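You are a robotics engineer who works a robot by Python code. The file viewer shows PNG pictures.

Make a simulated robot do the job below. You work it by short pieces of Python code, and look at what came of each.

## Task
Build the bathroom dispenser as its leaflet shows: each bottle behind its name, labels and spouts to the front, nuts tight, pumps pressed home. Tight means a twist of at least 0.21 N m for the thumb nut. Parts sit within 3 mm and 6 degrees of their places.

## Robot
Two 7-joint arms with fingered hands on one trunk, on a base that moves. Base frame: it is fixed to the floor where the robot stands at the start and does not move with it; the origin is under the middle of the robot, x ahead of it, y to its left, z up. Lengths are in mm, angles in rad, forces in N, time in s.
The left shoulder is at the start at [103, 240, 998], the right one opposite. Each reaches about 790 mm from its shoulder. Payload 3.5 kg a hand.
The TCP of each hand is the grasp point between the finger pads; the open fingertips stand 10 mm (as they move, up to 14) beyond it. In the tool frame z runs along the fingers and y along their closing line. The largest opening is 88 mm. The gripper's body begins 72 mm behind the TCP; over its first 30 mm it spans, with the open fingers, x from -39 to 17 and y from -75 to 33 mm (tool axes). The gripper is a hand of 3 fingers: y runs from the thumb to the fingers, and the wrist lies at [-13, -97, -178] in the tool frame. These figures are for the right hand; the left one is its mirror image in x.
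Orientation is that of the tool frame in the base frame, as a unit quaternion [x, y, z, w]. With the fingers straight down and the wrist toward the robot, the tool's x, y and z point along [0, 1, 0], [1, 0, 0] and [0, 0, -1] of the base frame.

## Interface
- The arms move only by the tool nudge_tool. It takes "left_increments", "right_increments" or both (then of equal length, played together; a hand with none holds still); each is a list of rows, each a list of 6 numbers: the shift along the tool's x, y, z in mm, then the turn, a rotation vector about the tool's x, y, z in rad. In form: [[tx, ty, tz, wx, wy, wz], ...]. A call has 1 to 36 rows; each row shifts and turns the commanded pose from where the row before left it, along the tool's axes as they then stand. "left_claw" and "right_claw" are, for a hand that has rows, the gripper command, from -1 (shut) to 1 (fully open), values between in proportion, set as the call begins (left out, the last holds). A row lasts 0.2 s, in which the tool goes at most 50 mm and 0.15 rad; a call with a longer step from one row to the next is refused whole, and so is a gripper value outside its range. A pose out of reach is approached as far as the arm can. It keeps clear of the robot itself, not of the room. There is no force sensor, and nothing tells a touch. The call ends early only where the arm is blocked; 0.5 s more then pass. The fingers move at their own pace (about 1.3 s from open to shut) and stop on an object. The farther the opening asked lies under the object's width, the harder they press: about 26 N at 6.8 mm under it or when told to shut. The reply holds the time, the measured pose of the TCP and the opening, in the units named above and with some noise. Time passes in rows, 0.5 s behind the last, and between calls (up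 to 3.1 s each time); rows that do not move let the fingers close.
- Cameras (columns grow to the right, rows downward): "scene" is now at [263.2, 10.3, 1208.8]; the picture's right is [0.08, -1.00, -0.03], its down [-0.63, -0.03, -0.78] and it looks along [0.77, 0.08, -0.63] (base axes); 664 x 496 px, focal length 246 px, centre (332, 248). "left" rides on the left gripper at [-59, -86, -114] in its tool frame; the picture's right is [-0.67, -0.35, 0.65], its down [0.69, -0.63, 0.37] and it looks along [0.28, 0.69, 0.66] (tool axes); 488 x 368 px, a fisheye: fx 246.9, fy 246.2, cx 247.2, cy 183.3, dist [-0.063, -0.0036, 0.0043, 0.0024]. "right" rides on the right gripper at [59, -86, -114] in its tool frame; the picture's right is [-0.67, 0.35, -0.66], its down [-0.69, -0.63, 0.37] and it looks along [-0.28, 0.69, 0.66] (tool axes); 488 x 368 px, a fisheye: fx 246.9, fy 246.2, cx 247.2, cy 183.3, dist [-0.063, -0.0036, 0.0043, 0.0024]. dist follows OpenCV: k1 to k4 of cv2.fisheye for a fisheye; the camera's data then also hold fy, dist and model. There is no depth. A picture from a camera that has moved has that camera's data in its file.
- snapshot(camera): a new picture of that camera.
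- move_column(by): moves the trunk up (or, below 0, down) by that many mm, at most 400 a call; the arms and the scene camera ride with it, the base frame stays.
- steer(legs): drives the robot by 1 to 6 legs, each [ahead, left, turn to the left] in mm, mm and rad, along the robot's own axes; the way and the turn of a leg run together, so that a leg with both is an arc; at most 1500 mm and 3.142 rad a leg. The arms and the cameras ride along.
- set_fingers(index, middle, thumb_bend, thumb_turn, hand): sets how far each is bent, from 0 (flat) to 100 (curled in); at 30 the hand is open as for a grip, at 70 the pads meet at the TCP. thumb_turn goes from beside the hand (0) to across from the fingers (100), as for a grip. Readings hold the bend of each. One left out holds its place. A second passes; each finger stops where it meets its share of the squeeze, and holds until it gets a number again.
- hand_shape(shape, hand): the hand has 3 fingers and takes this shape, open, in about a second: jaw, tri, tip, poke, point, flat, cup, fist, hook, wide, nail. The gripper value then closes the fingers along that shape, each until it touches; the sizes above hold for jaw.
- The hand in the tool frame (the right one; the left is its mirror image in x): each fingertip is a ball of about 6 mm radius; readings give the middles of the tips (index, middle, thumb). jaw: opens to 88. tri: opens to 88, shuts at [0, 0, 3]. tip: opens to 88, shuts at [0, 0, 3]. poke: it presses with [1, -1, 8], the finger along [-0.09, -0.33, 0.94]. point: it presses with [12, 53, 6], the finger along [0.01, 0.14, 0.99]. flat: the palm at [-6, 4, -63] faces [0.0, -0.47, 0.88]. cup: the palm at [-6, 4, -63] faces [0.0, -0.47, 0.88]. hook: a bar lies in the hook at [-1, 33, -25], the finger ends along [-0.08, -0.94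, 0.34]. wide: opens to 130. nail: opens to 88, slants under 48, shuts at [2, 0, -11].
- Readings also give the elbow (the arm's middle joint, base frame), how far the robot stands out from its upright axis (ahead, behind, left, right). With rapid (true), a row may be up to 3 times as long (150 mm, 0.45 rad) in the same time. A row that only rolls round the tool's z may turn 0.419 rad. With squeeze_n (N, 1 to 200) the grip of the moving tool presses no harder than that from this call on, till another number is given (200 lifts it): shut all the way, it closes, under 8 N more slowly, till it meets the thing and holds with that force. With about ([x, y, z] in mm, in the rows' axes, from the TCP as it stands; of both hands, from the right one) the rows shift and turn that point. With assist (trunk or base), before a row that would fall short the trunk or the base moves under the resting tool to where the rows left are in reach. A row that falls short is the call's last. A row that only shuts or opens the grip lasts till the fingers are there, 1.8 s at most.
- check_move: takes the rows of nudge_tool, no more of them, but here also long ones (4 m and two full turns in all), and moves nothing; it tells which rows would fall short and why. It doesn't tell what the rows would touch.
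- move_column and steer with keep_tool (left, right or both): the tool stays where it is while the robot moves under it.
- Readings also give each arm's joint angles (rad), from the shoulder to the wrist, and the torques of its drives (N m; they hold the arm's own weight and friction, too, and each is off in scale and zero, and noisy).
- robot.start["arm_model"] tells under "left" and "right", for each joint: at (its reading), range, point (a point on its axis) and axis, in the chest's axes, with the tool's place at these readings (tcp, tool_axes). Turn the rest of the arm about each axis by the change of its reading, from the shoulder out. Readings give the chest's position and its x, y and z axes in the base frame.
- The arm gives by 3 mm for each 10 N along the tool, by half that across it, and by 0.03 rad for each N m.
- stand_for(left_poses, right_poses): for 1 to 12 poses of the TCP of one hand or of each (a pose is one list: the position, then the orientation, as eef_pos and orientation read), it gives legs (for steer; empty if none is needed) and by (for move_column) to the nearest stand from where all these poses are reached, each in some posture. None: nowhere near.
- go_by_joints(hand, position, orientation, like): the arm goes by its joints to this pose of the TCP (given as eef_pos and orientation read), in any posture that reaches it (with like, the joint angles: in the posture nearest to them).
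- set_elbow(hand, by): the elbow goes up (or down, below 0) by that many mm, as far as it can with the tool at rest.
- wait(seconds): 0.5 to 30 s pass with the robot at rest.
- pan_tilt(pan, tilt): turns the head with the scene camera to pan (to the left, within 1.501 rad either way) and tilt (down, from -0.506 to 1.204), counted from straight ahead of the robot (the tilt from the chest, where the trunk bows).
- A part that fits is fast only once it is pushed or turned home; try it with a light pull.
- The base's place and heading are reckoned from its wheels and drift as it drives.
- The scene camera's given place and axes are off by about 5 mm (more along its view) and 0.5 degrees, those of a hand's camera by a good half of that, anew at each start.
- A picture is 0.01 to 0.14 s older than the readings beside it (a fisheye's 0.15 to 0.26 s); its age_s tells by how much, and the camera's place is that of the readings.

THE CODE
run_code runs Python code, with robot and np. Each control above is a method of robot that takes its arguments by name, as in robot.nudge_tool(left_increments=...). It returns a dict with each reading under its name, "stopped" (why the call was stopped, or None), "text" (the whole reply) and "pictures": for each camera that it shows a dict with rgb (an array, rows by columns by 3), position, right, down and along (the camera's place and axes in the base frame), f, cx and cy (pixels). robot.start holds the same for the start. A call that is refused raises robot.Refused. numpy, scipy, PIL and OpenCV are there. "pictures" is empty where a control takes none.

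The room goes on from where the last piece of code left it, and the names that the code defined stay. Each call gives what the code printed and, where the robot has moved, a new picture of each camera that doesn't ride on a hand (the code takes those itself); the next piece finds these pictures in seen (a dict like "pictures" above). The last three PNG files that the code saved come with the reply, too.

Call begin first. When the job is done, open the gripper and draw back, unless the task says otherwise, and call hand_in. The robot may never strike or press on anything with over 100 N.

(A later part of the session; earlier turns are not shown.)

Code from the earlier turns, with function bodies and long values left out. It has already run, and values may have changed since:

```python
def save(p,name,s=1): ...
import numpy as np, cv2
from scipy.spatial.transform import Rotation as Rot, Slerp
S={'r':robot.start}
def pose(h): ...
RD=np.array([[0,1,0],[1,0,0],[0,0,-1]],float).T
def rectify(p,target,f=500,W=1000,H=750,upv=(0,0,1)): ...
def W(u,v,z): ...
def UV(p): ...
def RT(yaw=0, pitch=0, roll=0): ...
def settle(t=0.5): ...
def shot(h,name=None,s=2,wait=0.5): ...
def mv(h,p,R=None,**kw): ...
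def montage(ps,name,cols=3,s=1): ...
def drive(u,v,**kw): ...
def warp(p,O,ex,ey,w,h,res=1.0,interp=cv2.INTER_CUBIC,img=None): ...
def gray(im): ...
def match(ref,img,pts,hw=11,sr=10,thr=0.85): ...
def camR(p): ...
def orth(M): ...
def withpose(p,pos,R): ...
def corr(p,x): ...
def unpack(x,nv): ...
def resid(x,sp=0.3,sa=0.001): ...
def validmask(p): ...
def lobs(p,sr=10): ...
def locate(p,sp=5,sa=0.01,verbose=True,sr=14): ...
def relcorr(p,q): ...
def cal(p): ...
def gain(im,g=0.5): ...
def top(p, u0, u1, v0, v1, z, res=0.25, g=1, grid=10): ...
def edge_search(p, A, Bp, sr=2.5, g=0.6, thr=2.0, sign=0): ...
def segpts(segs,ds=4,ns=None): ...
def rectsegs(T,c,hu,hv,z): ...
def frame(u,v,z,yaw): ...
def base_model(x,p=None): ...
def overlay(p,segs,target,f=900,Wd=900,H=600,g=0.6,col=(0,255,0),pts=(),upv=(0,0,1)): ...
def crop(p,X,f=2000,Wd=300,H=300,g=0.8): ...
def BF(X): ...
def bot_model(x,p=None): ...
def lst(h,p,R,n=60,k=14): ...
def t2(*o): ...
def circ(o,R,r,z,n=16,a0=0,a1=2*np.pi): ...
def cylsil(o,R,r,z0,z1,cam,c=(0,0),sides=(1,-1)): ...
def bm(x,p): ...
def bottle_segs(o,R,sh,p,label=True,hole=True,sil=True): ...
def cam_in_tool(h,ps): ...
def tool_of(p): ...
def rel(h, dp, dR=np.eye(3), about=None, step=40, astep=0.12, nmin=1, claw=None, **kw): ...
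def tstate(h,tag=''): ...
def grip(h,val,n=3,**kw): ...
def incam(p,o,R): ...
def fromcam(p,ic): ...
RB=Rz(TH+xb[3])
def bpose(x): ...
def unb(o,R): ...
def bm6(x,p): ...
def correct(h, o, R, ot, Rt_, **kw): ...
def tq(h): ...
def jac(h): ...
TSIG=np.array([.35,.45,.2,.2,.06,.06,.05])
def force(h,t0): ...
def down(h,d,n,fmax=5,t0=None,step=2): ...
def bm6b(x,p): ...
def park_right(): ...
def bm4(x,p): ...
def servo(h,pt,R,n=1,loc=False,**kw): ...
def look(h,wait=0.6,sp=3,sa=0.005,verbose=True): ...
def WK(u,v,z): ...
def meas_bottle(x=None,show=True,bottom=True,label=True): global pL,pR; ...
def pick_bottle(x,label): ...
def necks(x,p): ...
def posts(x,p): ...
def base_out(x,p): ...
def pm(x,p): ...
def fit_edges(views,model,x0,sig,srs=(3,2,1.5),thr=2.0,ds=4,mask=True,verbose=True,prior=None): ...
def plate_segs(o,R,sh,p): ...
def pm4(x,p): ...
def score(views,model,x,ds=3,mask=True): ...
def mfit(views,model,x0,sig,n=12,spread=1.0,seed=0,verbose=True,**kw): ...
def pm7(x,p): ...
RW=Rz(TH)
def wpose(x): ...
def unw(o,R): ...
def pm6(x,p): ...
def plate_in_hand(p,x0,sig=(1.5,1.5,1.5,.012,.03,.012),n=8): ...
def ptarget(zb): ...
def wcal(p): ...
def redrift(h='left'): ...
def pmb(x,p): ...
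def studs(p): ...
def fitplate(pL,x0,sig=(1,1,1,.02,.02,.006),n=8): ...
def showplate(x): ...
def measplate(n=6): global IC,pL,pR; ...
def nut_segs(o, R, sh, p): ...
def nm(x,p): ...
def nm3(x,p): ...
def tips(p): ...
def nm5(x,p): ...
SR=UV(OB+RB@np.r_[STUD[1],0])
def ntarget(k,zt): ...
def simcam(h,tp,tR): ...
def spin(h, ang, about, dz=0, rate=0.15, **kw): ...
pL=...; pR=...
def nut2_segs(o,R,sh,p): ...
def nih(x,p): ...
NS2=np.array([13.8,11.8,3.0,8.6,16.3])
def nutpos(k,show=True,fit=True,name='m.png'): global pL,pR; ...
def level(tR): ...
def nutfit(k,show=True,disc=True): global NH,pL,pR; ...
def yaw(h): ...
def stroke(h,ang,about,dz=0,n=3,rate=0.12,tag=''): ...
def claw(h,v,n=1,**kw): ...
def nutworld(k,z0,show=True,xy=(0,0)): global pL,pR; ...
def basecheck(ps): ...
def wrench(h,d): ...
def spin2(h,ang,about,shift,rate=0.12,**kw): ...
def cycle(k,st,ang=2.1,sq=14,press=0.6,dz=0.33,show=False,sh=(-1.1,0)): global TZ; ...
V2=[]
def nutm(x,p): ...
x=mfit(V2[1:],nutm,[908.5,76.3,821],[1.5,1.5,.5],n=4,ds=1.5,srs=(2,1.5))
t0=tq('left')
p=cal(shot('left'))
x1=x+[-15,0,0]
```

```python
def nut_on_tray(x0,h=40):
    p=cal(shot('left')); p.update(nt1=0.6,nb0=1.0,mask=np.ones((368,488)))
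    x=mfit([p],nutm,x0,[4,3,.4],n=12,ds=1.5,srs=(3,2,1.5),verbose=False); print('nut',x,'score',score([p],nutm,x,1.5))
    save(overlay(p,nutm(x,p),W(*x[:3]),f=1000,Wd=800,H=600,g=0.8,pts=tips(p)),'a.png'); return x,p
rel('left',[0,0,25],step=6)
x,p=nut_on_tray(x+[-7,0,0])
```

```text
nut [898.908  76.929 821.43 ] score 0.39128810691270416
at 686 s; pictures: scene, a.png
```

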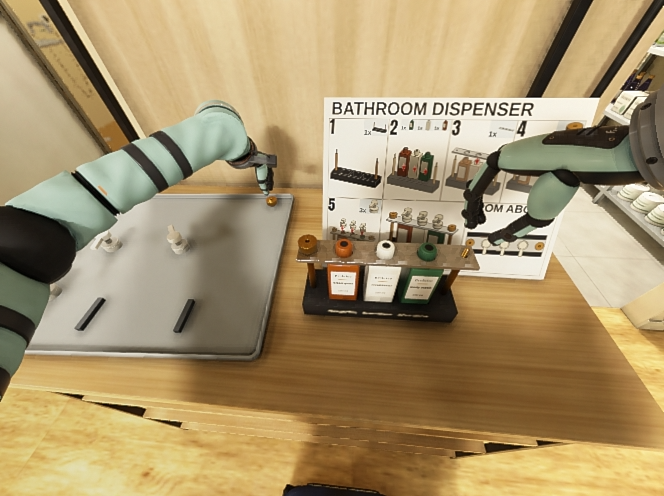

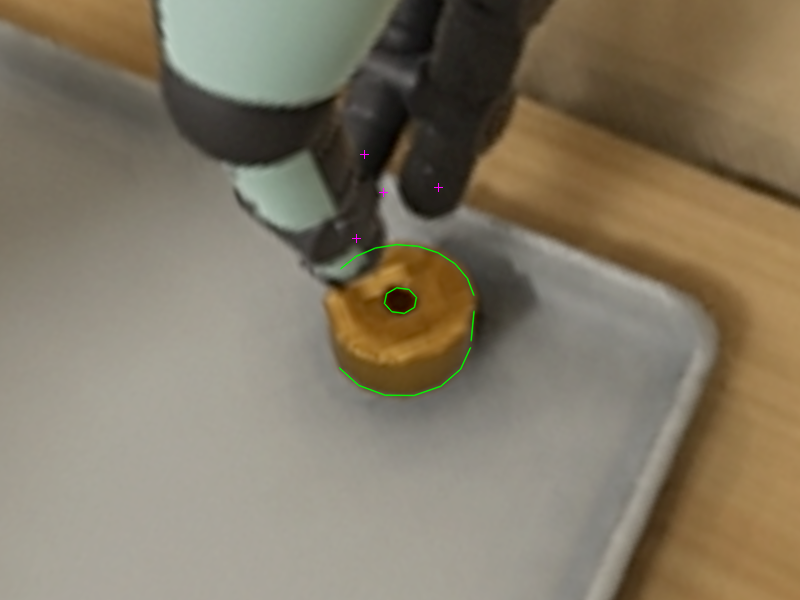

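```python
for i in range(2):
    tp,tR=tool_of(p); rel('left',W(x[0]+4.5,x[1]-1,x[2]+13)-tp,step=6); settle()
    t0=tq('left'); ok=down('left',1.0,10,fmax=2.5,t0=t0,step=0.5)
    rel('left',W(-15,0,0),step=2); print(force('left',t0))
    rel('left',[0,0,25],step=6)
    x,p=nut_on_tray(x+[-11,0,0])
```

```text
cmd 1.0 pos [900.098  76.007 833.6  ] lag -2.4 F [-0.8 -0.2  0.7] gap 4.8
cmd 2.0 pos [900.196  75.988 831.8  ] lag -3.2 F [-0.  -0.1  0.2] gap 4.8
cmd 3.0 pos [901.526  76.546 830.8  ] lag -3.2 F [-0.   0.1  0. ] gap 4.8
cmd 4.0 pos [901.193  76.406 830.7  ] lag -2.3 F [0.1 0.2 1.9] gap 4.8
cmd 5.0 pos [901.273  76.289 830.6  ] lag -1.4 F [-0.6  0.5  3.5] gap 4.7
[-0.155 -0.463  3.   ]
nut [893.95   77.697 821.653] score 0.21814165428797638
cmd 1.0 pos [898.511  75.703 833.3  ] lag -0.0 F [ 0.3 -0.5  0.1] gap 6.4
cmd 2.0 pos [898.02   75.798 832.8  ] lag 0.5 F [ 0.2 -0.3  0.2] gap 6.4
cmd 3.0 pos [899.426  76.748 831.9  ] lag 0.6 F [-0.7  0.2  0.6] gap 6.4
cmd 4.0 pos [899.195  76.08  831.8  ] lag 1.5 F [-0.6  0.2  0.4] gap 6.4
cmd 5.0 pos [898.84   76.352 831.5  ] lag 2.2 F [-0.6  0.5  3.2] gap 7.0
[ 0.838 -0.267  3.231]
nut [886.899  76.805 821.806] score 0.260725609930257
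at 704 s; pictures: scene, a.png
```

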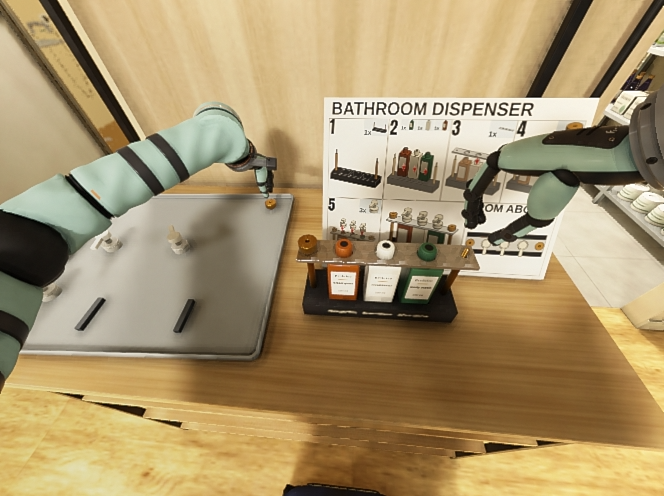

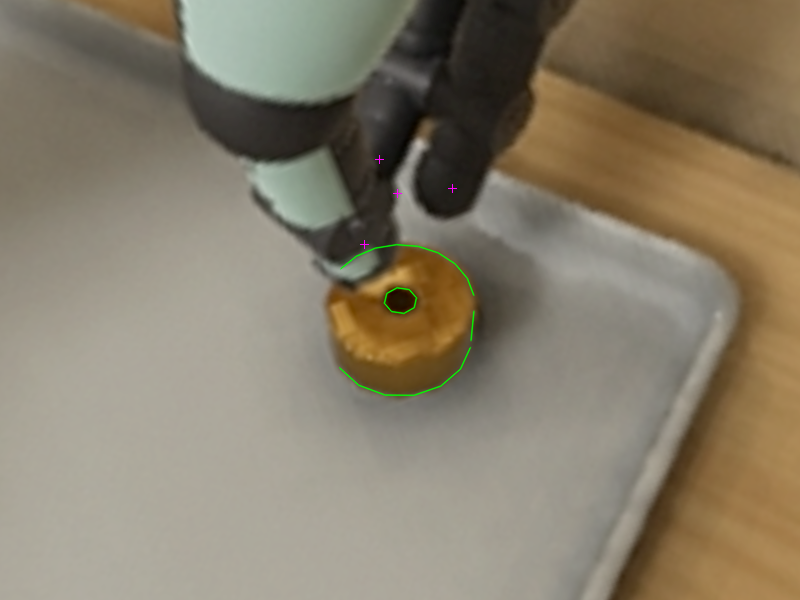

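```python
claw('left',-0.05,2,squeeze_n=18)
tp,tR=tool_of(cal(shot('left'))); rel('left',W(x[0]+0.5,x[1]-3,x[2]+12)-tp,RT(0)@tR.T,step=6)
x,p=nut_on_tray(x); tp,tR=tool_of(p); print(UV(tp))
rel('left',W(x[0]+1.0,x[1]-3,x[2]+6)-tp,step=3); settle()
t0=tq('left'); ok=down('left',2.0,5,fmax=2.5,t0=t0,step=1)
x,p=nut_on_tray(x); tp,tR=tool_of(p); print('in tool',tR.T@(W(*x)-tp))
```

```text
nut [885.089  77.783 821.98 ] score 0.2942272325302262
[886.377  75.175 832.954]
cmd 2.0 pos [887.892  73.987 825.7  ] lag 0.2 F [ 0.2 -0.4  0.1] gap 39.7
cmd 4.0 pos [887.968  74.38  825.2  ] lag 1.7 F [-0.8  0.2  0.9] gap 39.7
cmd 6.0 pos [887.734  74.222 823.   ] lag 1.5 F [-0.5  0.2  0.5] gap 39.7
cmd 8.0 pos [887.829  74.713 820.1  ] lag 0.6 F [-0.3  0.2  0.4] gap 39.7
cmd 10.0 pos [886.971  73.962 818.8  ] lag 1.3 F [ 0.3 -0.1  0.4] gap 39.7
nut [886.25   76.983 822.192] score 0.4382998111346916
in tool [ 3.523 -0.355 -3.186]
at 712 s; pictures: scene, a.png
```

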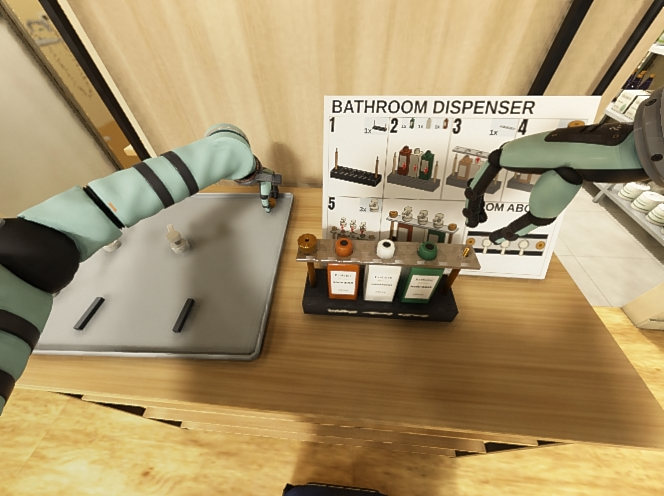

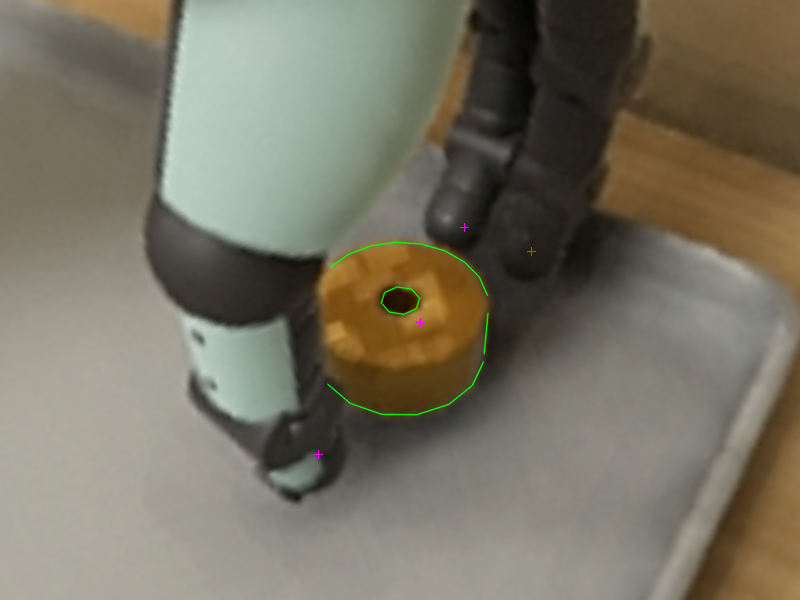

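```python
rel('left',W(1.0,0.5,-1.0))
grip('left',-1,n=4,squeeze_n=18)
rel('left',[0,0,40],step=8)
p=cal(shot('left')); p['mask']=np.ones((368,488)); tp,tR=tool_of(p)
def m(x,p): return nut2_segs(tp+tR@x[:3],tR@Rot.from_rotvec([x[3],x[4],0]).as_matrix()@RD.T,NS2,p)
xx=mfit([p],m,[3,-2.8,-4,0,0],[1,1,1,.02,.03],n=4,ds=1.5,srs=(2,1.5)); NH=xx[:3].copy()
save(overlay(p,m(xx,p),tp,f=1400,Wd=700,H=600,g=0.8),'a.png')
mv('left',W(800,80,1000),step=25); mv('left',W(680,60,1010))
drive(60,-410)
mv('left',WK(SR[0],SR[1],1010),RT(0.2))
p=redrift(); tp,tR=tool_of(p); rel('left',ntarget(1,140)-(tp+tR@NH),level(tR),step=15)
mv('right',WK(530,-450,930),RT(0.6,0.35)); mv('right',WK(545,-420,905),RT(0.6,0.35))
o,Rn=nutfit(1); print(S['r']['left_joint angles'])
for ang in (0.6,-1.8):
    n=int(abs(ang)/0.1); t=robot.check_move(left_increments=[[0,0,0,0,0,-np.sign(ang)*0.1]]*n)['text']; print(ang,t.split('\n')[0])
```

```text
gap 20.2 [61.0, 60.0, 61.0, 100.0] [[-6.4, 16.5, 3.2], [9.8, 16.4, 4.3], [-1.1, -15.0, 2.0]] None
  score 0.790 [ 2.723 -2.828 -3.911 -0.003 -0.005]
  score 0.791 [ 2.716 -2.833 -3.907 -0.003 -0.004]
  score 0.809 [ 3.084 -2.417 -4.826 -0.008  0.   ]
left t 718.3 pos [ 771.2  228.4 1000.5] q [0.636, 0.771, -0.001, 0.0] gap 19.9 stopped None
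left t 719.7 pos [ 655.8  188.9 1009.7] q [0.636, 0.771, -0.001, 0.0] gap 18.8 stopped None
robot [  56.944 -415.567    0.   ] None
left t 724.2 pos [ 681.2 -167.  1011.2] q [0.555, 0.832, 0.001, -0.001] gap 19.1 stopped None
loc left 191 n 146 med px 0.05 dpos(uv) [-1.144 -1.331 -0.104] drot(uv) mrad [-0.718  0.971 -2.427]
drift [-2.504 -4.044 -0.319] 0.00251872888968834
right t 726.9 pos [ 607.4 -336.6  930.9] q [0.375, 0.911, 0.161, 0.067] gap 12.1 stopped None
right t 728.5 pos [ 615.3 -306.   905.8] q [0.375, 0.911, 0.161, 0.067] gap 12.1 stopped None
in hand [ 2.734 -3.797 -5.022  0.009 -0.016] top [ -0.963  -0.697 140.742] bottom [ -1.066  -0.956 124.445]
[2.082, 1.08, -1.274, 1.878, 1.915, -1.937, 2.072]
0.6 every row is in reach
-1.8 every row is in reach
at 729 s; pictures: scene, a.png, m.png
```

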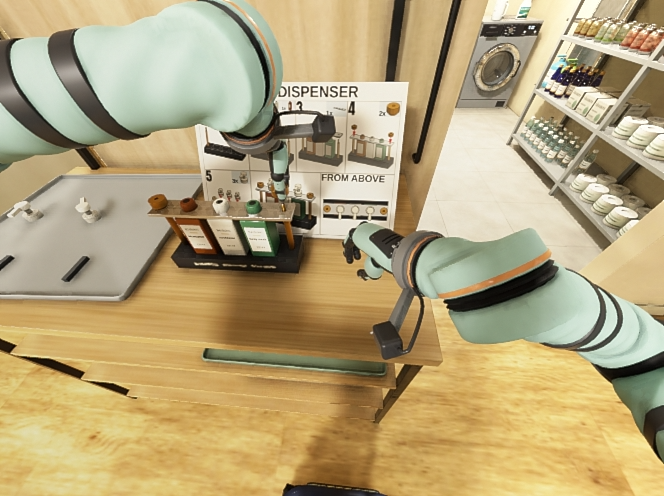

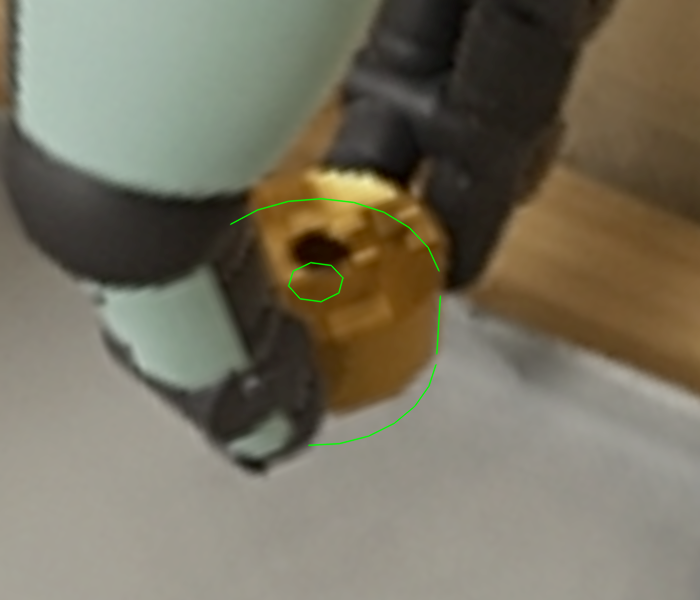

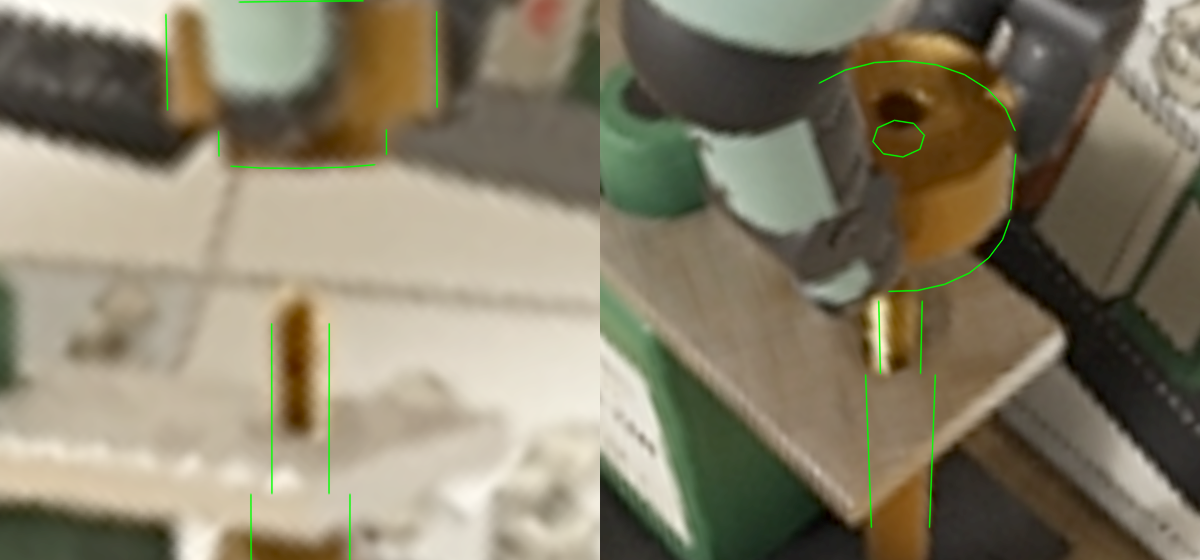

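```python
tp,tR=tool_of(pL)
def m(x,p): return nut2_segs(tp+tR@x[:3],tR@Rot.from_rotvec([x[3],x[4],0]).as_matrix()@RD.T,NS2,p)
xx=mfit([pL,pR],m,[3.5,0,-5,0,0],[1.5,1.5,1,.03,.04],n=10,ds=1.5,srs=(3,2,1.5)); NH=xx[:3].copy()
print(RB.T@(tp+tR@NH-ntarget(1,0)))
montage([overlay(q,m(xx,q)+studs(q),ntarget(1,120),f=f_,Wd=600,H=660,g=0.7) for q,f_ in [(pR,2600),(pL,1500)]],'m.png',2)
montage([rectify(q,ntarget(1,90),f_,600,660) for q,f_ in [(pR,3000),(pL,2400)]],'m2.png',2)
```

```text
score 0.478 [ 4.953 -0.028 -5.122 -0.028  0.007]
  score 0.478 [ 4.957 -0.027 -5.122 -0.028  0.006]
  score 0.478 [ 4.961 -0.027 -5.122 -0.028  0.006]
[  2.331   2.182 140.844]
at 729 s; pictures: m.png, m2.png
```

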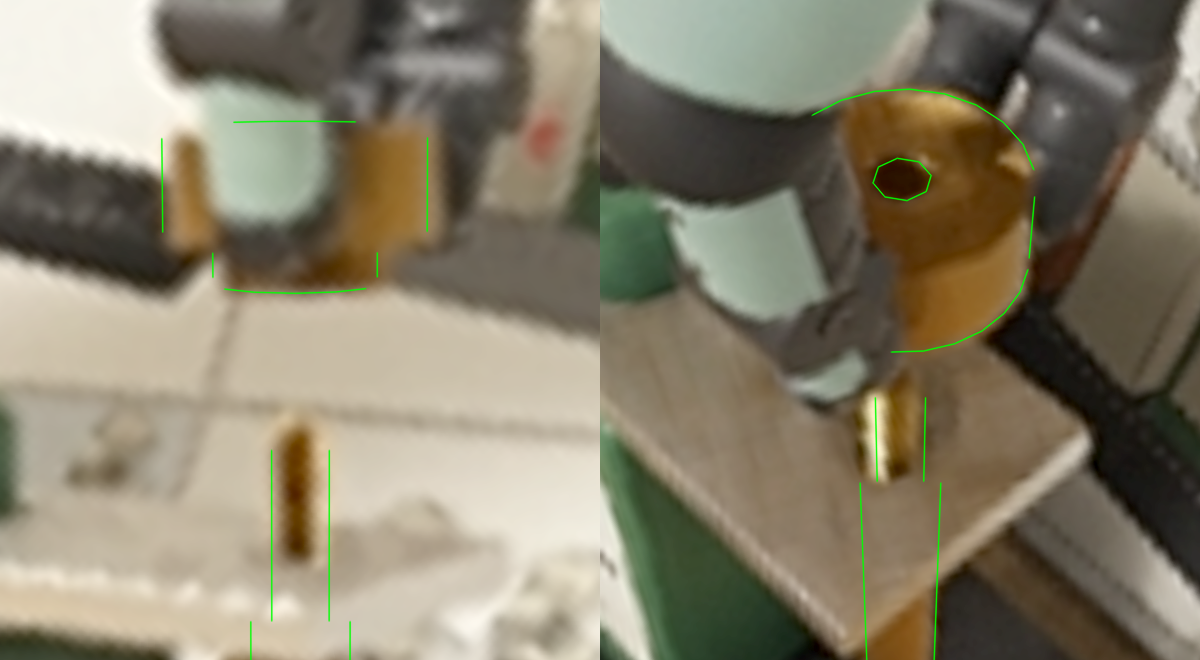

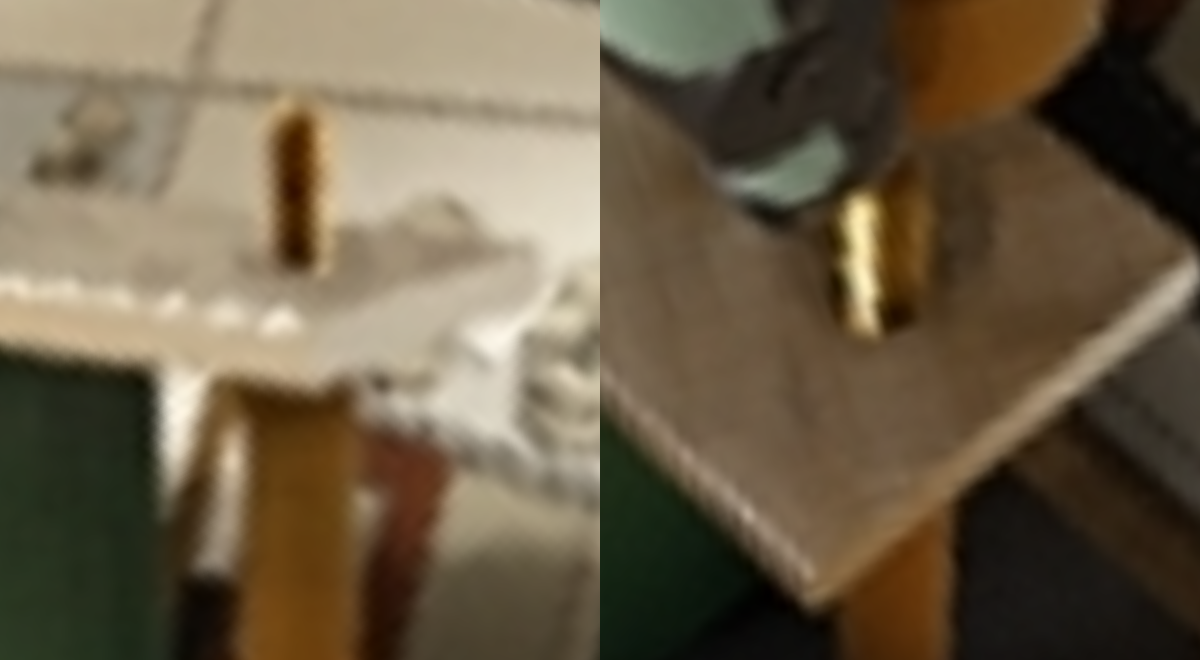

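```python
def nutrel(k,show=True,zs=(97,108),fit_stud=(True,True)):
    global pR,pL,NH
    pR=look('right',verbose=False,wait=1.0); pL=look('left',wait=0,verbose=False); tp,tR=tool_of(pL)
    for q in (pL,pR): q['mask']=np.ones((368,488))
    pR['disc']=True; offs={}
    for q,fs in zip((pL,pR),fit_stud):
        cam=np.array(q['position']); o=ntarget(k,0); lat=np.cross(o-cam,[0,0,1.]); lat/=np.linalg.norm(lat)
        def ms(x,p): 
            z=(97,102) if p['cam']=='left' else zs
            return cylsil(o+lat*x[0],RB,3.0,z[0],z[1],cam)+cylsil(o+lat*x[0],RB,5.2,55 if p['cam']=='right' else 40,80 if p['cam']=='right' else 58,cam)
        d=mfit([q],ms,[0],[1.0],n=5,ds=1 ,srs=(2,1.5),verbose=False)[0] if fs else 0; offs[q['cam']]=d*lat; print(q['cam'],'stud lateral offset %.2f'%d)
    def m(x,p): return nut2_segs(tp+tR@x[:3]+(offs['right']-offs['left'] if p['cam']=='right' else 0),tR@Rot.from_rotvec([x[3],x[4],0]).as_matrix()@RD.T,NS2,p)
    x=mfit([pL,pR],m,np.r_[NH,0,0],[1,1,1,.02,.04],n=4,ds=1.5,srs=(2,1.5),verbose=False); NH=x[:3].copy()
    o=tp+tR@NH-offs['left']; Rn=tR@Rot.from_rotvec([x[3],x[4],0]).as_matrix(); ob=o+Rn[:,2]*16.3
    print('in hand',x,'top',RB.T@(o-ntarget(k,0)),'bottom',RB.T@(ob-ntarget(k,0)))
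    if show: montage([overlay(q,m(x,q)+[(a+offs[q['cam']],b+offs[q['cam']]) for a,b in studs(q)],ntarget(k,105),f=f_,Wd=600,H=660,g=0.7) for q,f_ in [(pR,2600),(pL,1500)]],'m.png',2)
    return o,ob,Rn
o,ob,Rn=nutrel(1,show=False)
rel('left',ntarget(1,118)-ob,step=3)
o,ob,Rn=nutrel(1)
```

```text
left stud lateral offset -0.31
right stud lateral offset 0.36
in hand [ 4.88   0.043 -5.163 -0.016  0.014] top [  2.643   1.907 140.898] bottom [  2.854   2.199 124.602]
left stud lateral offset -0.38
right stud lateral offset 0.29
in hand [ 4.961 -0.018 -5.05  -0.019  0.002] top [ -0.866   0.129 134.852] bottom [ -0.583   0.231 118.555]
at 733 s; pictures: scene, m.png
```

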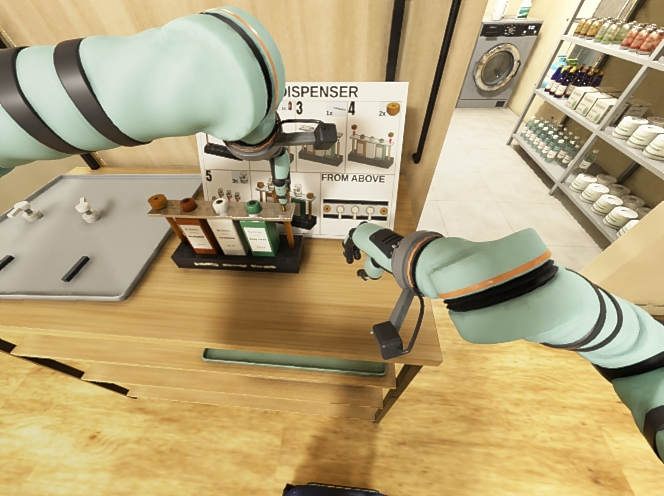

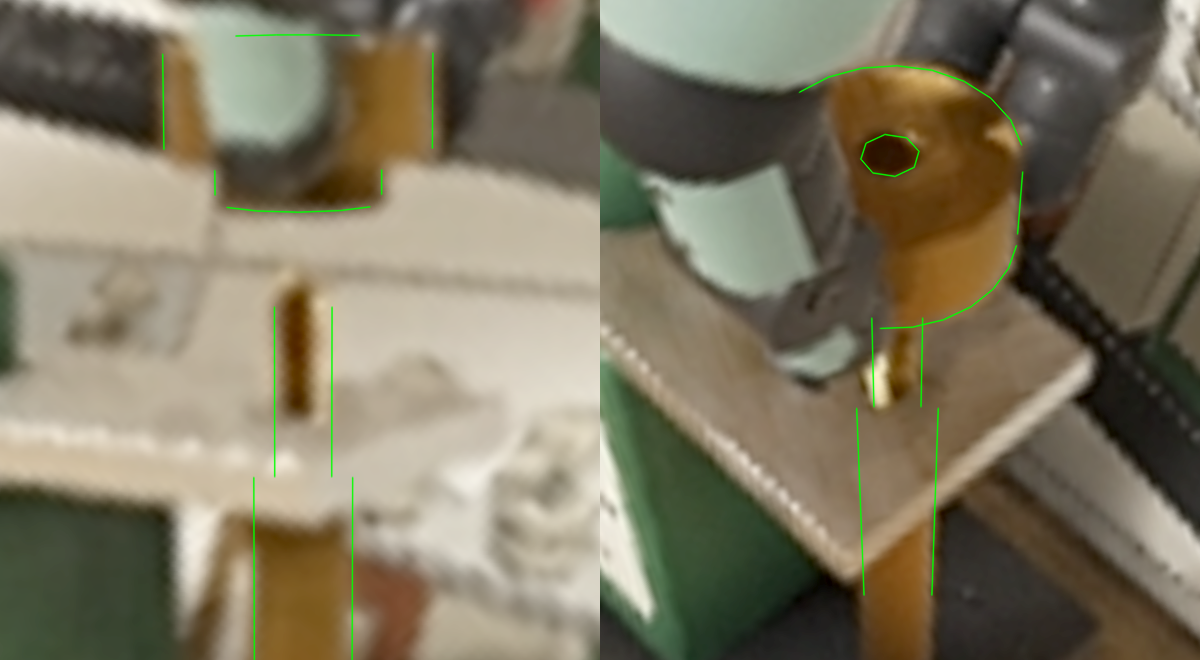

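```python
rel('left',W(0.6,0.1,-4.0),step=1.5); settle(0.5)
t0=tq('left')
ok=down('left',1.0,17,fmax=2.5,t0=t0,step=0.5)
o,Rn=nutfit(1)
```

```text
cmd 1.0 pos [ 639.079 -294.682  959.4  ] lag -0.4 F [-0.3  0.4  0.3] gap 18.4
cmd 2.0 pos [ 636.514 -295.306  959.4  ] lag 0.6 F [ 0.3 -0.4  0.2] gap 18.4
cmd 3.0 pos [ 638.728 -294.92   958.6  ] lag 0.8 F [0.  0.3 0.2] gap 18.4
cmd 4.0 pos [ 637.131 -293.694  957.5  ] lag 0.7 F [-0.  -0.2  0.3] gap 18.4
cmd 5.0 pos [ 637.28  -295.557  956.7  ] lag 0.9 F [-0.2  0.2  0.4] gap 18.4
cmd 6.0 pos [ 638.49  -294.568  954.4  ] lag -0.4 F [-1.2  1.   0.7] gap 18.4
cmd 7.0 pos [ 636.276 -294.955  954.6  ] lag 0.8 F [-0.3  0.2  0.5] gap 18.4
cmd 8.0 pos [ 637.917 -293.846  952.2  ] lag -0.6 F [-1.1  0.6  0.5] gap 18.4
cmd 9.0 pos [ 637.309 -293.831  953.1  ] lag 1.3 F [0.1 0.3 0.3] gap 18.4
cmd 10.0 pos [ 637.198 -294.929  951.6  ] lag 0.8 F [-0.8  0.4  0.6] gap 18.4
cmd 11.0 pos [ 637.179 -295.028  951.6  ] lag 1.8 F [ 0.2  0.  -0.1] gap 18.4
cmd 12.0 pos [ 636.754 -293.01   949.4  ] lag 0.6 F [-0.8  0.5  0.4] gap 18.4
cmd 13.0 pos [ 637.277 -295.047  947.5  ] lag -0.3 F [-0.9  0.3  1.2] gap 18.4
cmd 14.0 pos [ 637.296 -294.948  947.3  ] lag 0.5 F [-0.7 -0.1  2. ] gap 18.5
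cmd 15.0 pos [ 636.406 -293.758  946.6  ] lag 0.8 F [-0.3 -0.3  3.8] gap 19.5
in hand [ 5.811  0.288 -5.571  0.016 -0.028] top [ -0.275   1.114 116.397] bottom [ -0.411   0.637 100.105]
at 744 s; pictures: scene, m.png
```

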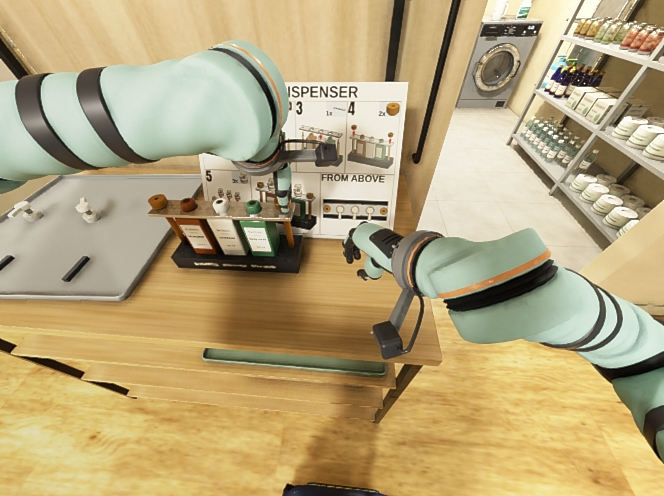

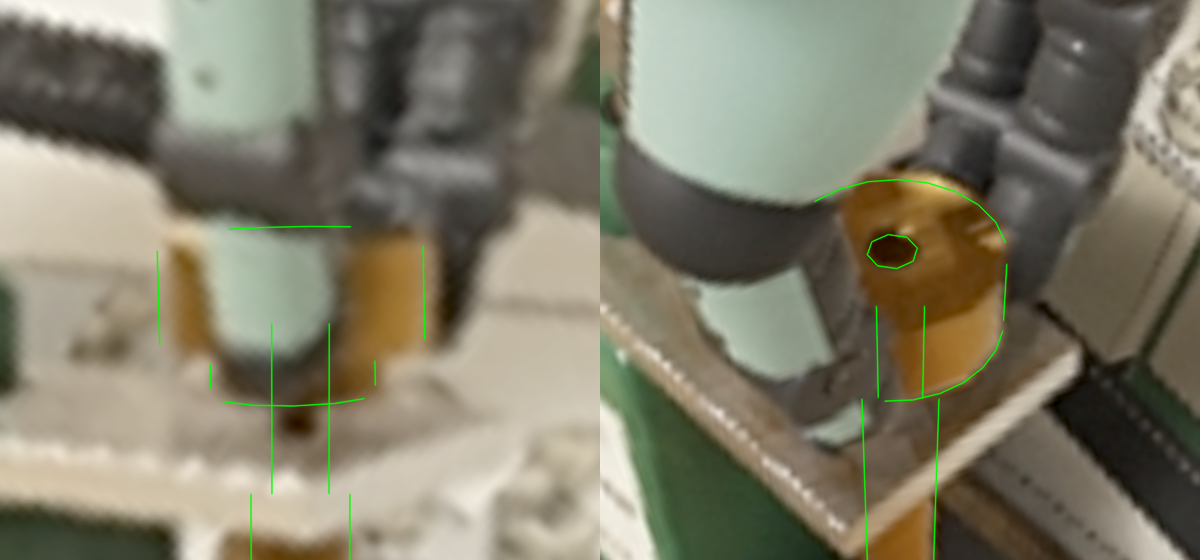

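```python
rel('left',[0,0,0.4])
r=spin2('left',1.6,np.array([4.8,1.0,0]),W(0,0,-0.25)); t1=tq('left')
claw('left',0.0,2); print(wrench('left',t1-tq('left')))
rel('left',[0,0,1.5])
spin2('left',-2.1,np.array([4.8,1.0,0]),W(0,0,0),rate=0.15)
st=nutworld(1,116.5)
def cyc(k,st,**kw):
    st=cycle(k,st,**kw); return st
for i in range(4): st=cycle(1,st,show=i==3,sh=(-0.5,0))
```

```text
(array([-1.2,  1.2,  1.3]), array([0.03, 0.04, 0.07]))
nut top [ -0.401   0.531 117.096] in tool [ 5.819 -1.167 -4.62 ] tilt [ 0.001 -0.003]
  gap 19.6 end of stroke [-3.1  1.8  0.9] [-0.   -0.02  0.11] TZ 0.03 dtq [-0.165 -0.955 -0.075 -0.43  -0.32   0.18  -0.135] yaw -1.40 tips [[-4.7, 12.2, 3.2], [10.7, 14.0, 2.9], [0.0, -17.0, 2.7]]
nut top [ -0.412   0.71  116.73 ] in tool [ 2.715 -1.995 -4.324] tilt [ 0.006 -0.001]
  gap 20.7 end of stroke [-3.9  2.8 -0.7] [-0.02  0.    0.13] TZ 0.02 dtq [ 1.01 -0.91  0.48 -0.39 -0.27  0.47 -0.16] yaw -1.40 tips [[-5.1, 13.4, 2.4], [9.1, 15.1, 3.4], [-0.2, -17.6, 2.4]]
nut top [ -0.474   0.475 116.665] in tool [ 2.841 -3.111 -4.665] tilt [0.001 0.003]
  gap 20.0 end of stroke [-3.   0.9 -0.9] [-0.01 -0.02  0.09] TZ 0.01 dtq [ 0.75  -0.225  0.455 -0.57  -0.3    0.21  -0.125] yaw -1.40 tips [[-6.4, 12.9, 3.1], [10.2, 14.0, 2.8], [0.5, -18.1, 1.8]]
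nut top [ -0.507   0.61  116.209] in tool [ 3.237 -2.171 -4.175] tilt [ 0.001 -0.003]
  gap 19.6 end of stroke [ 1.8  0.5 -0.7] [-0.04  0.02 -0.04] TZ 0.01 dtq [ 0.655 -0.285  0.09   0.555  0.33   0.09   0.08 ] yaw -1.39 tips [[-5.1, 13.6, 3.2], [9.3, 15.2, 3.0], [0.6, -18.9, 1.9]]
nut top [ -0.413   0.551 115.96 ] in tool [ 2.794 -2.808 -5.192] tilt [-0.003 -0.001]
at 807 s; pictures: scene, m.png
```

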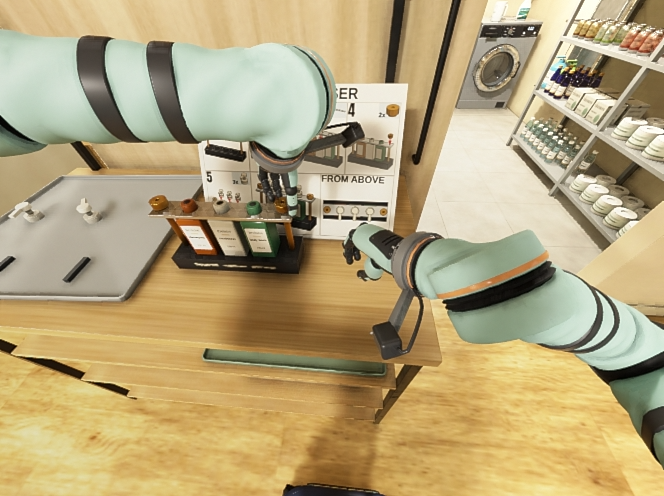

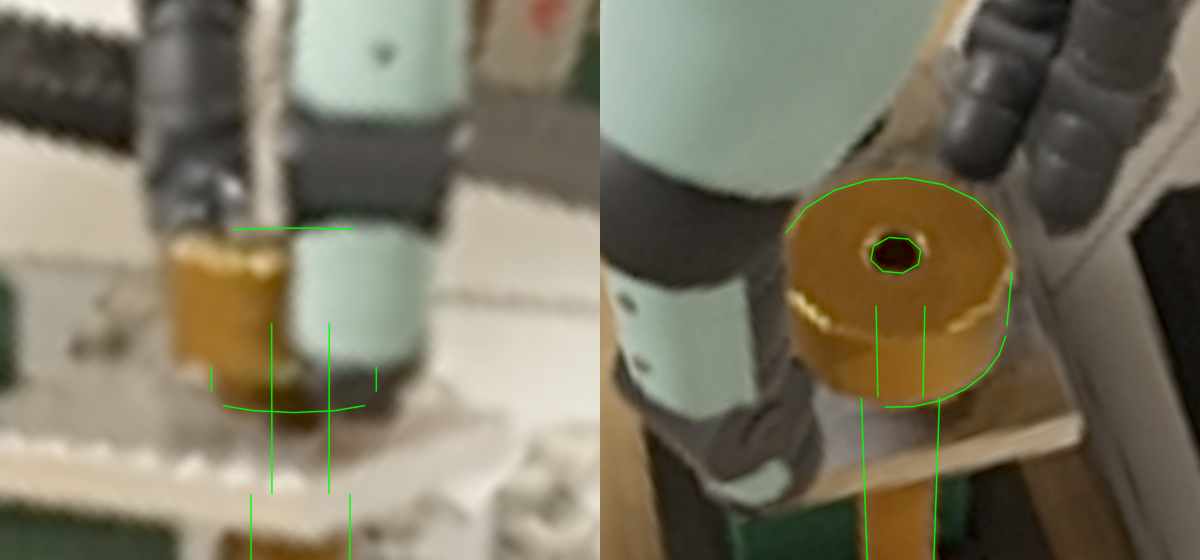

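```python
for i in range(7):
    st=cycle(1,st,show=True,sh=(-0.5,0))
    if st[0][2]<113.75: break
```

```text
gap 18.0 end of stroke [-6.1  0.1 -1.7] [0.   0.01 0.15] TZ -0.01 dtq [ 1.015  0.925  0.805 -1.305 -0.855  0.175 -0.285] yaw -1.39 tips [[-3.8, 11.6, 4.7], [9.9, 13.0, 3.4], [-0.4, -17.2, 2.2]]
nut top [ -0.631   0.362 115.806] in tool [ 2.995 -2.269 -4.813] tilt [-0.001 -0.002]
  gap 19.3 end of stroke [-1.9 -0.1  1.1] [0.01 0.01 0.07] TZ 0.02 dtq [-0.51   0.195 -0.295 -0.345 -0.365 -0.1   -0.125] yaw -1.40 tips [[-5.5, 12.7, 2.5], [8.9, 14.6, 3.4], [0.1, -16.8, 1.8]]
nut top [ -0.533   0.262 115.655] in tool [ 2.83  -3.2   -4.793] tilt [ 0.004 -0.002]
  gap 20.5 end of stroke [-4.7 -0.6 -1.1] [-0.01  0.    0.14] TZ 0.01 dtq [ 0.755  0.97   0.44  -1.13  -0.73  -0.01  -0.245] yaw -1.39 tips [[-4.8, 11.7, 3.0], [8.8, 15.1, 3.0], [-0.5, -18.3, 2.4]]
nut top [ -0.346   0.677 114.852] in tool [ 3.135 -1.963 -4.587] tilt [-0.004  0.005]
  gap 18.8 end of stroke [-2.  -0.6 -1.6] [-0.05  0.03 -0.02] TZ -0.07 dtq [ 1.19   0.945  0.425 -0.52  -0.365  0.03  -0.055] yaw -1.40 tips [[-5.1, 12.4, 2.9], [8.8, 14.2, 3.8], [-0.2, -18.4, 2.4]]
nut top [ -0.417   0.729 114.485] in tool [ 2.758 -2.107 -4.734] tilt [ 0.001 -0.002]
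  gap 20.8 end of stroke [0.1 2.3 1.6] [-0.01  0.    0.01] TZ 0.01 dtq [-0.49  -1.48  -0.4    0.425  0.165  0.2    0.025] yaw -1.39 tips [[-4.5, 14.3, 3.3], [9.4, 15.3, 2.9], [-1.0, -18.3, 2.8]]
nut top [ -0.126   0.9   113.968] in tool [ 3.233 -3.298 -4.097] tilt [0.002 0.004]
  gap 17.6 end of stroke [-5.9  1.5  0.4] [-0.01 -0.01  0.14] TZ -0.02 dtq [ 0.33  -0.285  0.125 -1.105 -0.76   0.2   -0.245] yaw -1.39 tips [[-6.6, 11.8, 3.7], [10.4, 15.6, 3.0], [-1.0, -17.2, 2.8]]
nut top [ -0.267   0.664 113.773] in tool [ 3.167 -2.638 -4.202] tilt [-0.    -0.003]
  gap 20.1 end of stroke [-5.7 -0.6  0.8] [ 0.02 -0.    0.14] TZ -0.01 dtq [-0.355  0.78  -0.045 -1.37  -0.975 -0.11  -0.28 ] yaw -1.39 tips [[-5.5, 12.6, 2.7], [8.8, 15.1, 2.9], [-1.8, -18.1, 2.7]]
nut top [ -0.225   0.791 113.172] in tool [ 3.116 -3.359 -4.938] tilt [-0.004 -0.002]
at 900 s; pictures: scene, m.png
```

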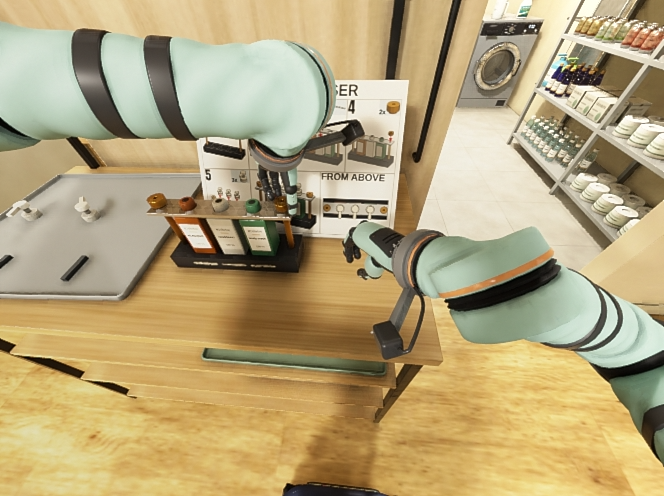

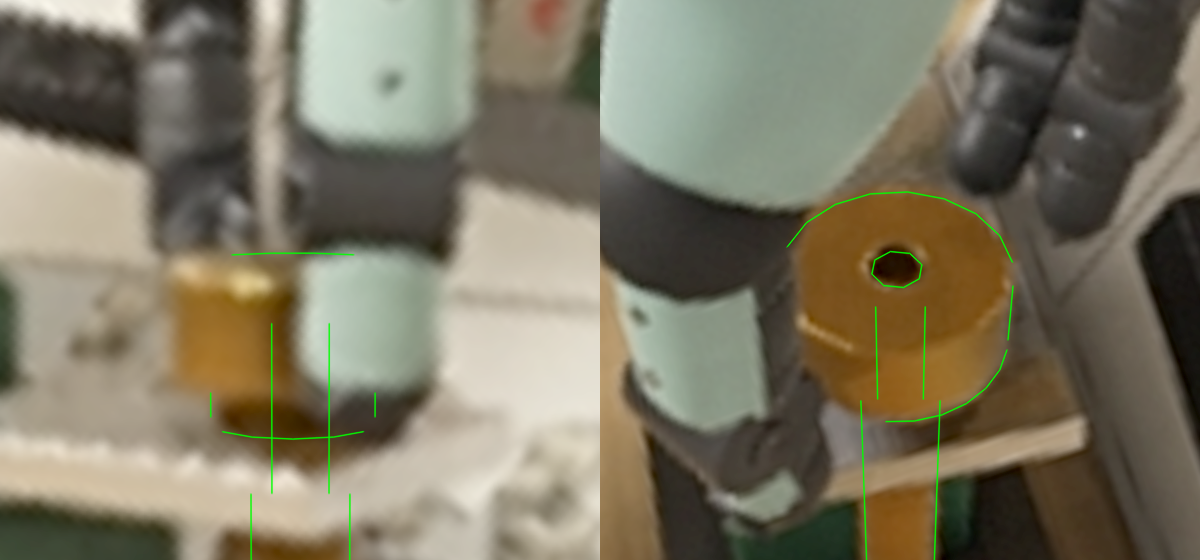

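```python
rel('left',[0,0,70],step=15); mv('left',WK(560,-230,1030),RT(-0.3),claw=-0.7)
mv('right',WK(530,-500,1020),RT(0.6,0.1),claw=0.0); print(S['r']['right_joint angles'])
drive(60,-110)
mv('right',WK(SR[0],SR[1],1010),RT(0.5)); print(S['r']['right_joint angles'])
p=redrift('right')
mv('left',WK(520,-60,960),RT(-0.6,0.3)); mv('left',WK(540,-168,905),RT(-0.6,0.35)); print(S['r']['left_joint angles'])
NTR=np.array([-3.0,-2.8,-4.0])
p=look('right'); tp,tR=tool_of(p); rel('right',ntarget(1,135)-(tp+tR@NTR),level(tR),step=12)
def nutworld2(h,k,z0,show=True,xy=(0,0)):
    global pR,pL
    pR=look('right',verbose=False); pL=look('left',wait=0,verbose=False); ph,po=(pR,pL) if h=='right' else (pL,pR); tp,tR=tool_of(ph)
    for q in (pL,pR): q['mask']=np.ones((368,488))
    def segs(o,p):
        r,hh,rh,rb,H=NS2; cam=np.array(p['position']); d=RB.T@(cam-o); a=np.arctan2(d[1],d[0])
        if p['cam']!=h: return cylsil(o,RB,rb,-H+0.7,-hh-1.2,cam)+circ(o,RB,r,0,4,a+np.pi-0.9,a+np.pi+0.9)+cylsil(o,RB,r,-hh+1,-1,cam)
        s=1 if h=='left' else -1
        return circ(o,RB,r,-0.3,8,a+s*(np.pi/2+0.1),a+s*(3*np.pi/2-0.4))+circ(o,RB,r,-hh+0.3,6,a-s*0.1,a+s*(np.pi/2-0.2))+cylsil(o,RB,r,-hh+1,-1,cam,sides=(s,))+circ(o,RB,rh,0,8)
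    def m(x,p): return segs(ntarget(k,0)+RB@x[:3],p)
    x=mfit([pL,pR],m,[xy[0],xy[1],z0],[1.2,1.2,1],n=5,ds=1.5,srs=(2,1.5),verbose=False); o=ntarget(k,0)+RB@x
    print('nut top',x,'in tool',tR.T@(o-tp),'tilt',UV(tR[:,2])[:2])
    if show: montage([overlay(q,m(x,q),ntarget(k,112),f=f_,Wd=600,H=560,g=0.7,pts=tips(ph)) for q,f_ in [(po,2400),(ph,1300)]],'m.png',2)
    return x,o,tp,tR
st=nutworld2('right',1,113.3)
```

```text
left t 904.2 pos [ 594.5 -113.6 1028. ] q [0.744, 0.668, 0.003, 0.002] gap 13.0 stopped None
right t 905.6 pos [ 617.2 -382.6 1020.8] q [0.38, 0.924, 0.044, 0.016] gap 43.4 stopped None
[1.669, 0.981, -0.496, 2.185, 2.084, -2.101, 1.588]
robot [  58.225 -116.064    0.003] None
right t 911.0 pos [ 677.7 -164.3 1009.7] q [0.425, 0.905, -0.001, 0.0] gap 43.4 stopped None
[1.52, 1.026, -0.384, 1.817, 2.044, -2.135, 1.192]
loc right 224 n 131 med px 0.07 dpos(uv) [1.618 1.156 0.682] drot(uv) mrad [ 1.202 -0.359 -1.527]
drift [-1.112 -2.97   0.362] 0.0009918206916904027
left t 912.8 pos [520.5  46.9 959.9] q [0.827, 0.542, 0.082, 0.127] gap 13.1 stopped None
left t 914.7 pos [565.  -60.6 905.1] q [0.823, 0.541, 0.094, 0.145] gap 13.1 stopped None
[1.763, 0.778, -1.15, 2.267, 1.161, -1.627, 1.824]
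loc right 225 n 132 med px 0.07 dpos(uv) [-0.696 -0.393 -0.96 ] drot(uv) mrad [ 0.994  0.478 -0.934]
nut top [  0.289   0.543 113.614] in tool [-2.147 -2.046 16.997] tilt [-0.005  0.001]
at 917 s; pictures: scene, m.png
```

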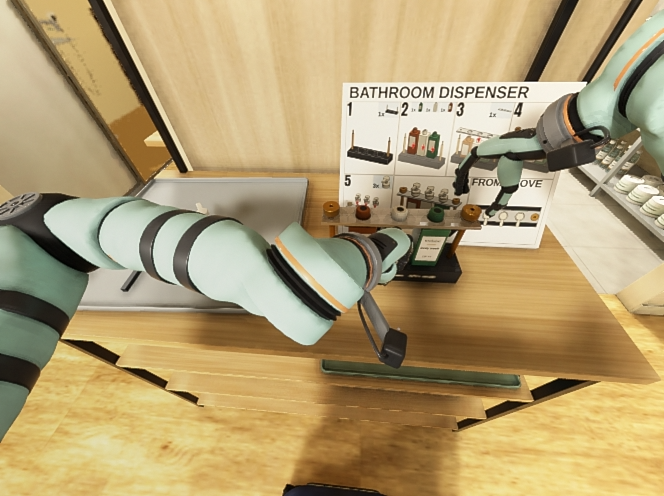

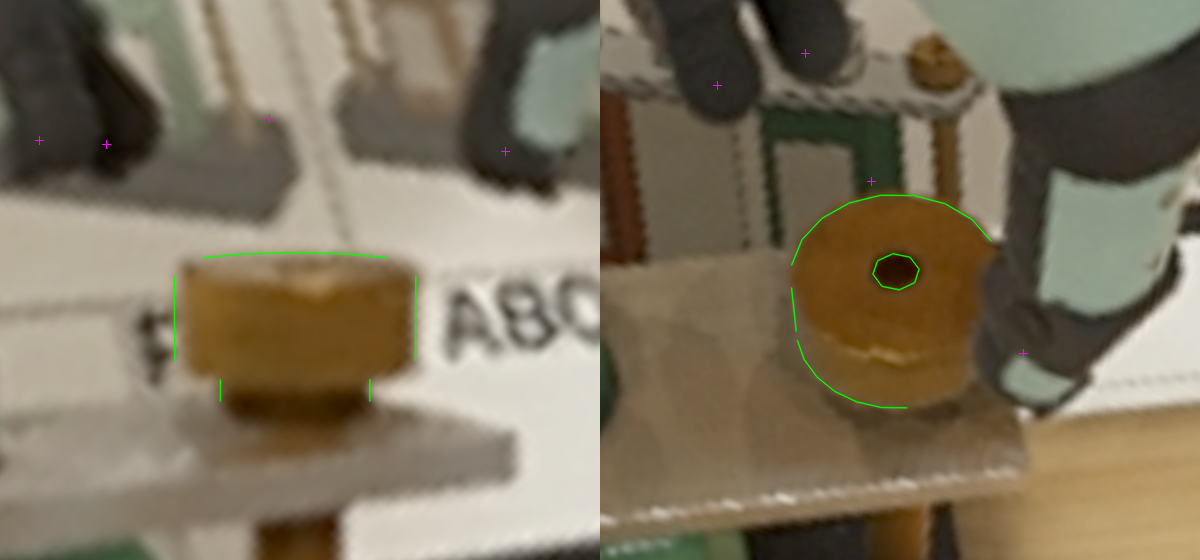

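```python
NTR=np.array([-2.5,-2.0,-4.0]); NAR=np.array([-2.2,-1.5,0])
xN,o,tp,tR=st
rel('right',o-(tp+tR@NTR),level(tR),step=5)
spin2('right',-0.5,NAR,np.zeros(3))
st=nutworld2('right',1,113.5,show=False); xN,o,tp,tR=st; rel('right',0.7*(o-(tp+tR@NTR)),level(tR),step=5)
def baseline(h,about,n,da):
    spin2(h,-0.1,about,np.zeros(3)); spin2(h,0.1,about,np.zeros(3))
    B=[tq(h)]
    for i in range(n): spin2(h,da,about,np.zeros(3),rate=0.06); B.append(tq(h))
    spin2(h,-da*n-0.1,about,np.zeros(3)); spin2(h,0.1,about,np.zeros(3))
    return np.array(B)
def wrench2(h,d):
    Jv,Jw=jac(h); A=np.c_[Jv/1000,Jw]/TSIG[:,None]; A=np.r_[A,np.c_[np.zeros((3,3)),np.diag([1/0.1,1/0.1,1/2.])]]
    w=np.linalg.lstsq(A,np.r_[-d/TSIG,0,0,0],rcond=None)[0]; return UV(w[:3]),UV(w[3:])
def tighten(h,about,B,da,tmax=0.5,sq=200,i0=0,close=True):
    if close: claw(h,-1,3,squeeze_n=sq)
    F,M=wrench2(h,tq(h)-B[i0]); print('start F',F.round(1),'M',M.round(2),S['r'][h+'_bend'],S['r'][h+'_fingertips']); th0=np.array(S['r'][h+'_fingertips'][2])
    for i in range(i0+1,len(B)):
        sh=np.r_[F[:2]*0.1,F[2]*0.15] if np.linalg.norm(F)>1.5 else np.zeros(3)
        spin2(h,da,about,W(*np.clip(sh,-0.8,0.8)),rate=0.06); F,M=wrench2(h,tq(h)-B[i]); r=S['r']
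        print(i,'yaw %.2f'%yaw(h),'F',F.round(1),'M',M.round(2),'d567',(tq(h)-B[i])[4:].round(2),r[h+'_bend'],r[h+'_fingertips'])
        if M[2]>tmax or abs(r[h+'_fingertips'][2][0]-th0[0])>5 or np.linalg.norm(F)>14: break
    return i
BL=baseline('right',NAR,12,0.12); print(yaw('right'))
i=tighten('right',NAR,BL,0.12)
st=nutworld2('right',1,113.3)
```

```text
nut top [ -0.408   0.99  113.984] in tool [-1.075 -3.483 -4.18 ] tilt [0.004 0.001]
0.9975614815451656
start F [-1.3  0.7 -0.7] M [-0.02 -0.04 -0.06] [64.0, 62.0, 60.0, 100.0] [[5.1, 11.6, 2.8], [-9.3, 14.1, 4.2], [1.0, -17.2, 3.0]]
1 yaw 0.88 F [-0.3  2.1  1.2] M [-0.08 -0.13 -0.12] d567 [-0.06 -0.37 -0.07] [65.0, 63.0, 60.0, 100.0] [[4.9, 10.7, 2.4], [-8.1, 13.1, 3.7], [1.3, -18.1, 2.8]]
2 yaw 0.76 F [-5.7  2.4  0.6] M [0.04 0.06 0.03] d567 [-1.28 -0.69 -0.16] [71.0, 62.0, 61.0, 100.0] [[11.4, 4.6, 0.7], [-11.2, 13.5, 4.0], [3.1, -15.0, 1.7]]
3 yaw 0.65 F [ 4.6 16.2 -2.6] M [-0.09 -0.04  0.06] d567 [-1.12 -2.48 -0.32] [72.0, 66.0, 68.0, 98.0] [[4.5, 3.5, 1.4], [-8.6, 10.0, 2.5], [7.6, 3.4, -4.2]]
nut top [ -0.079   0.527 113.331] in tool [-9.281 -7.498 -3.319] tilt [ 0.002 -0.001]
at 941 s; pictures: scene, m.png
```

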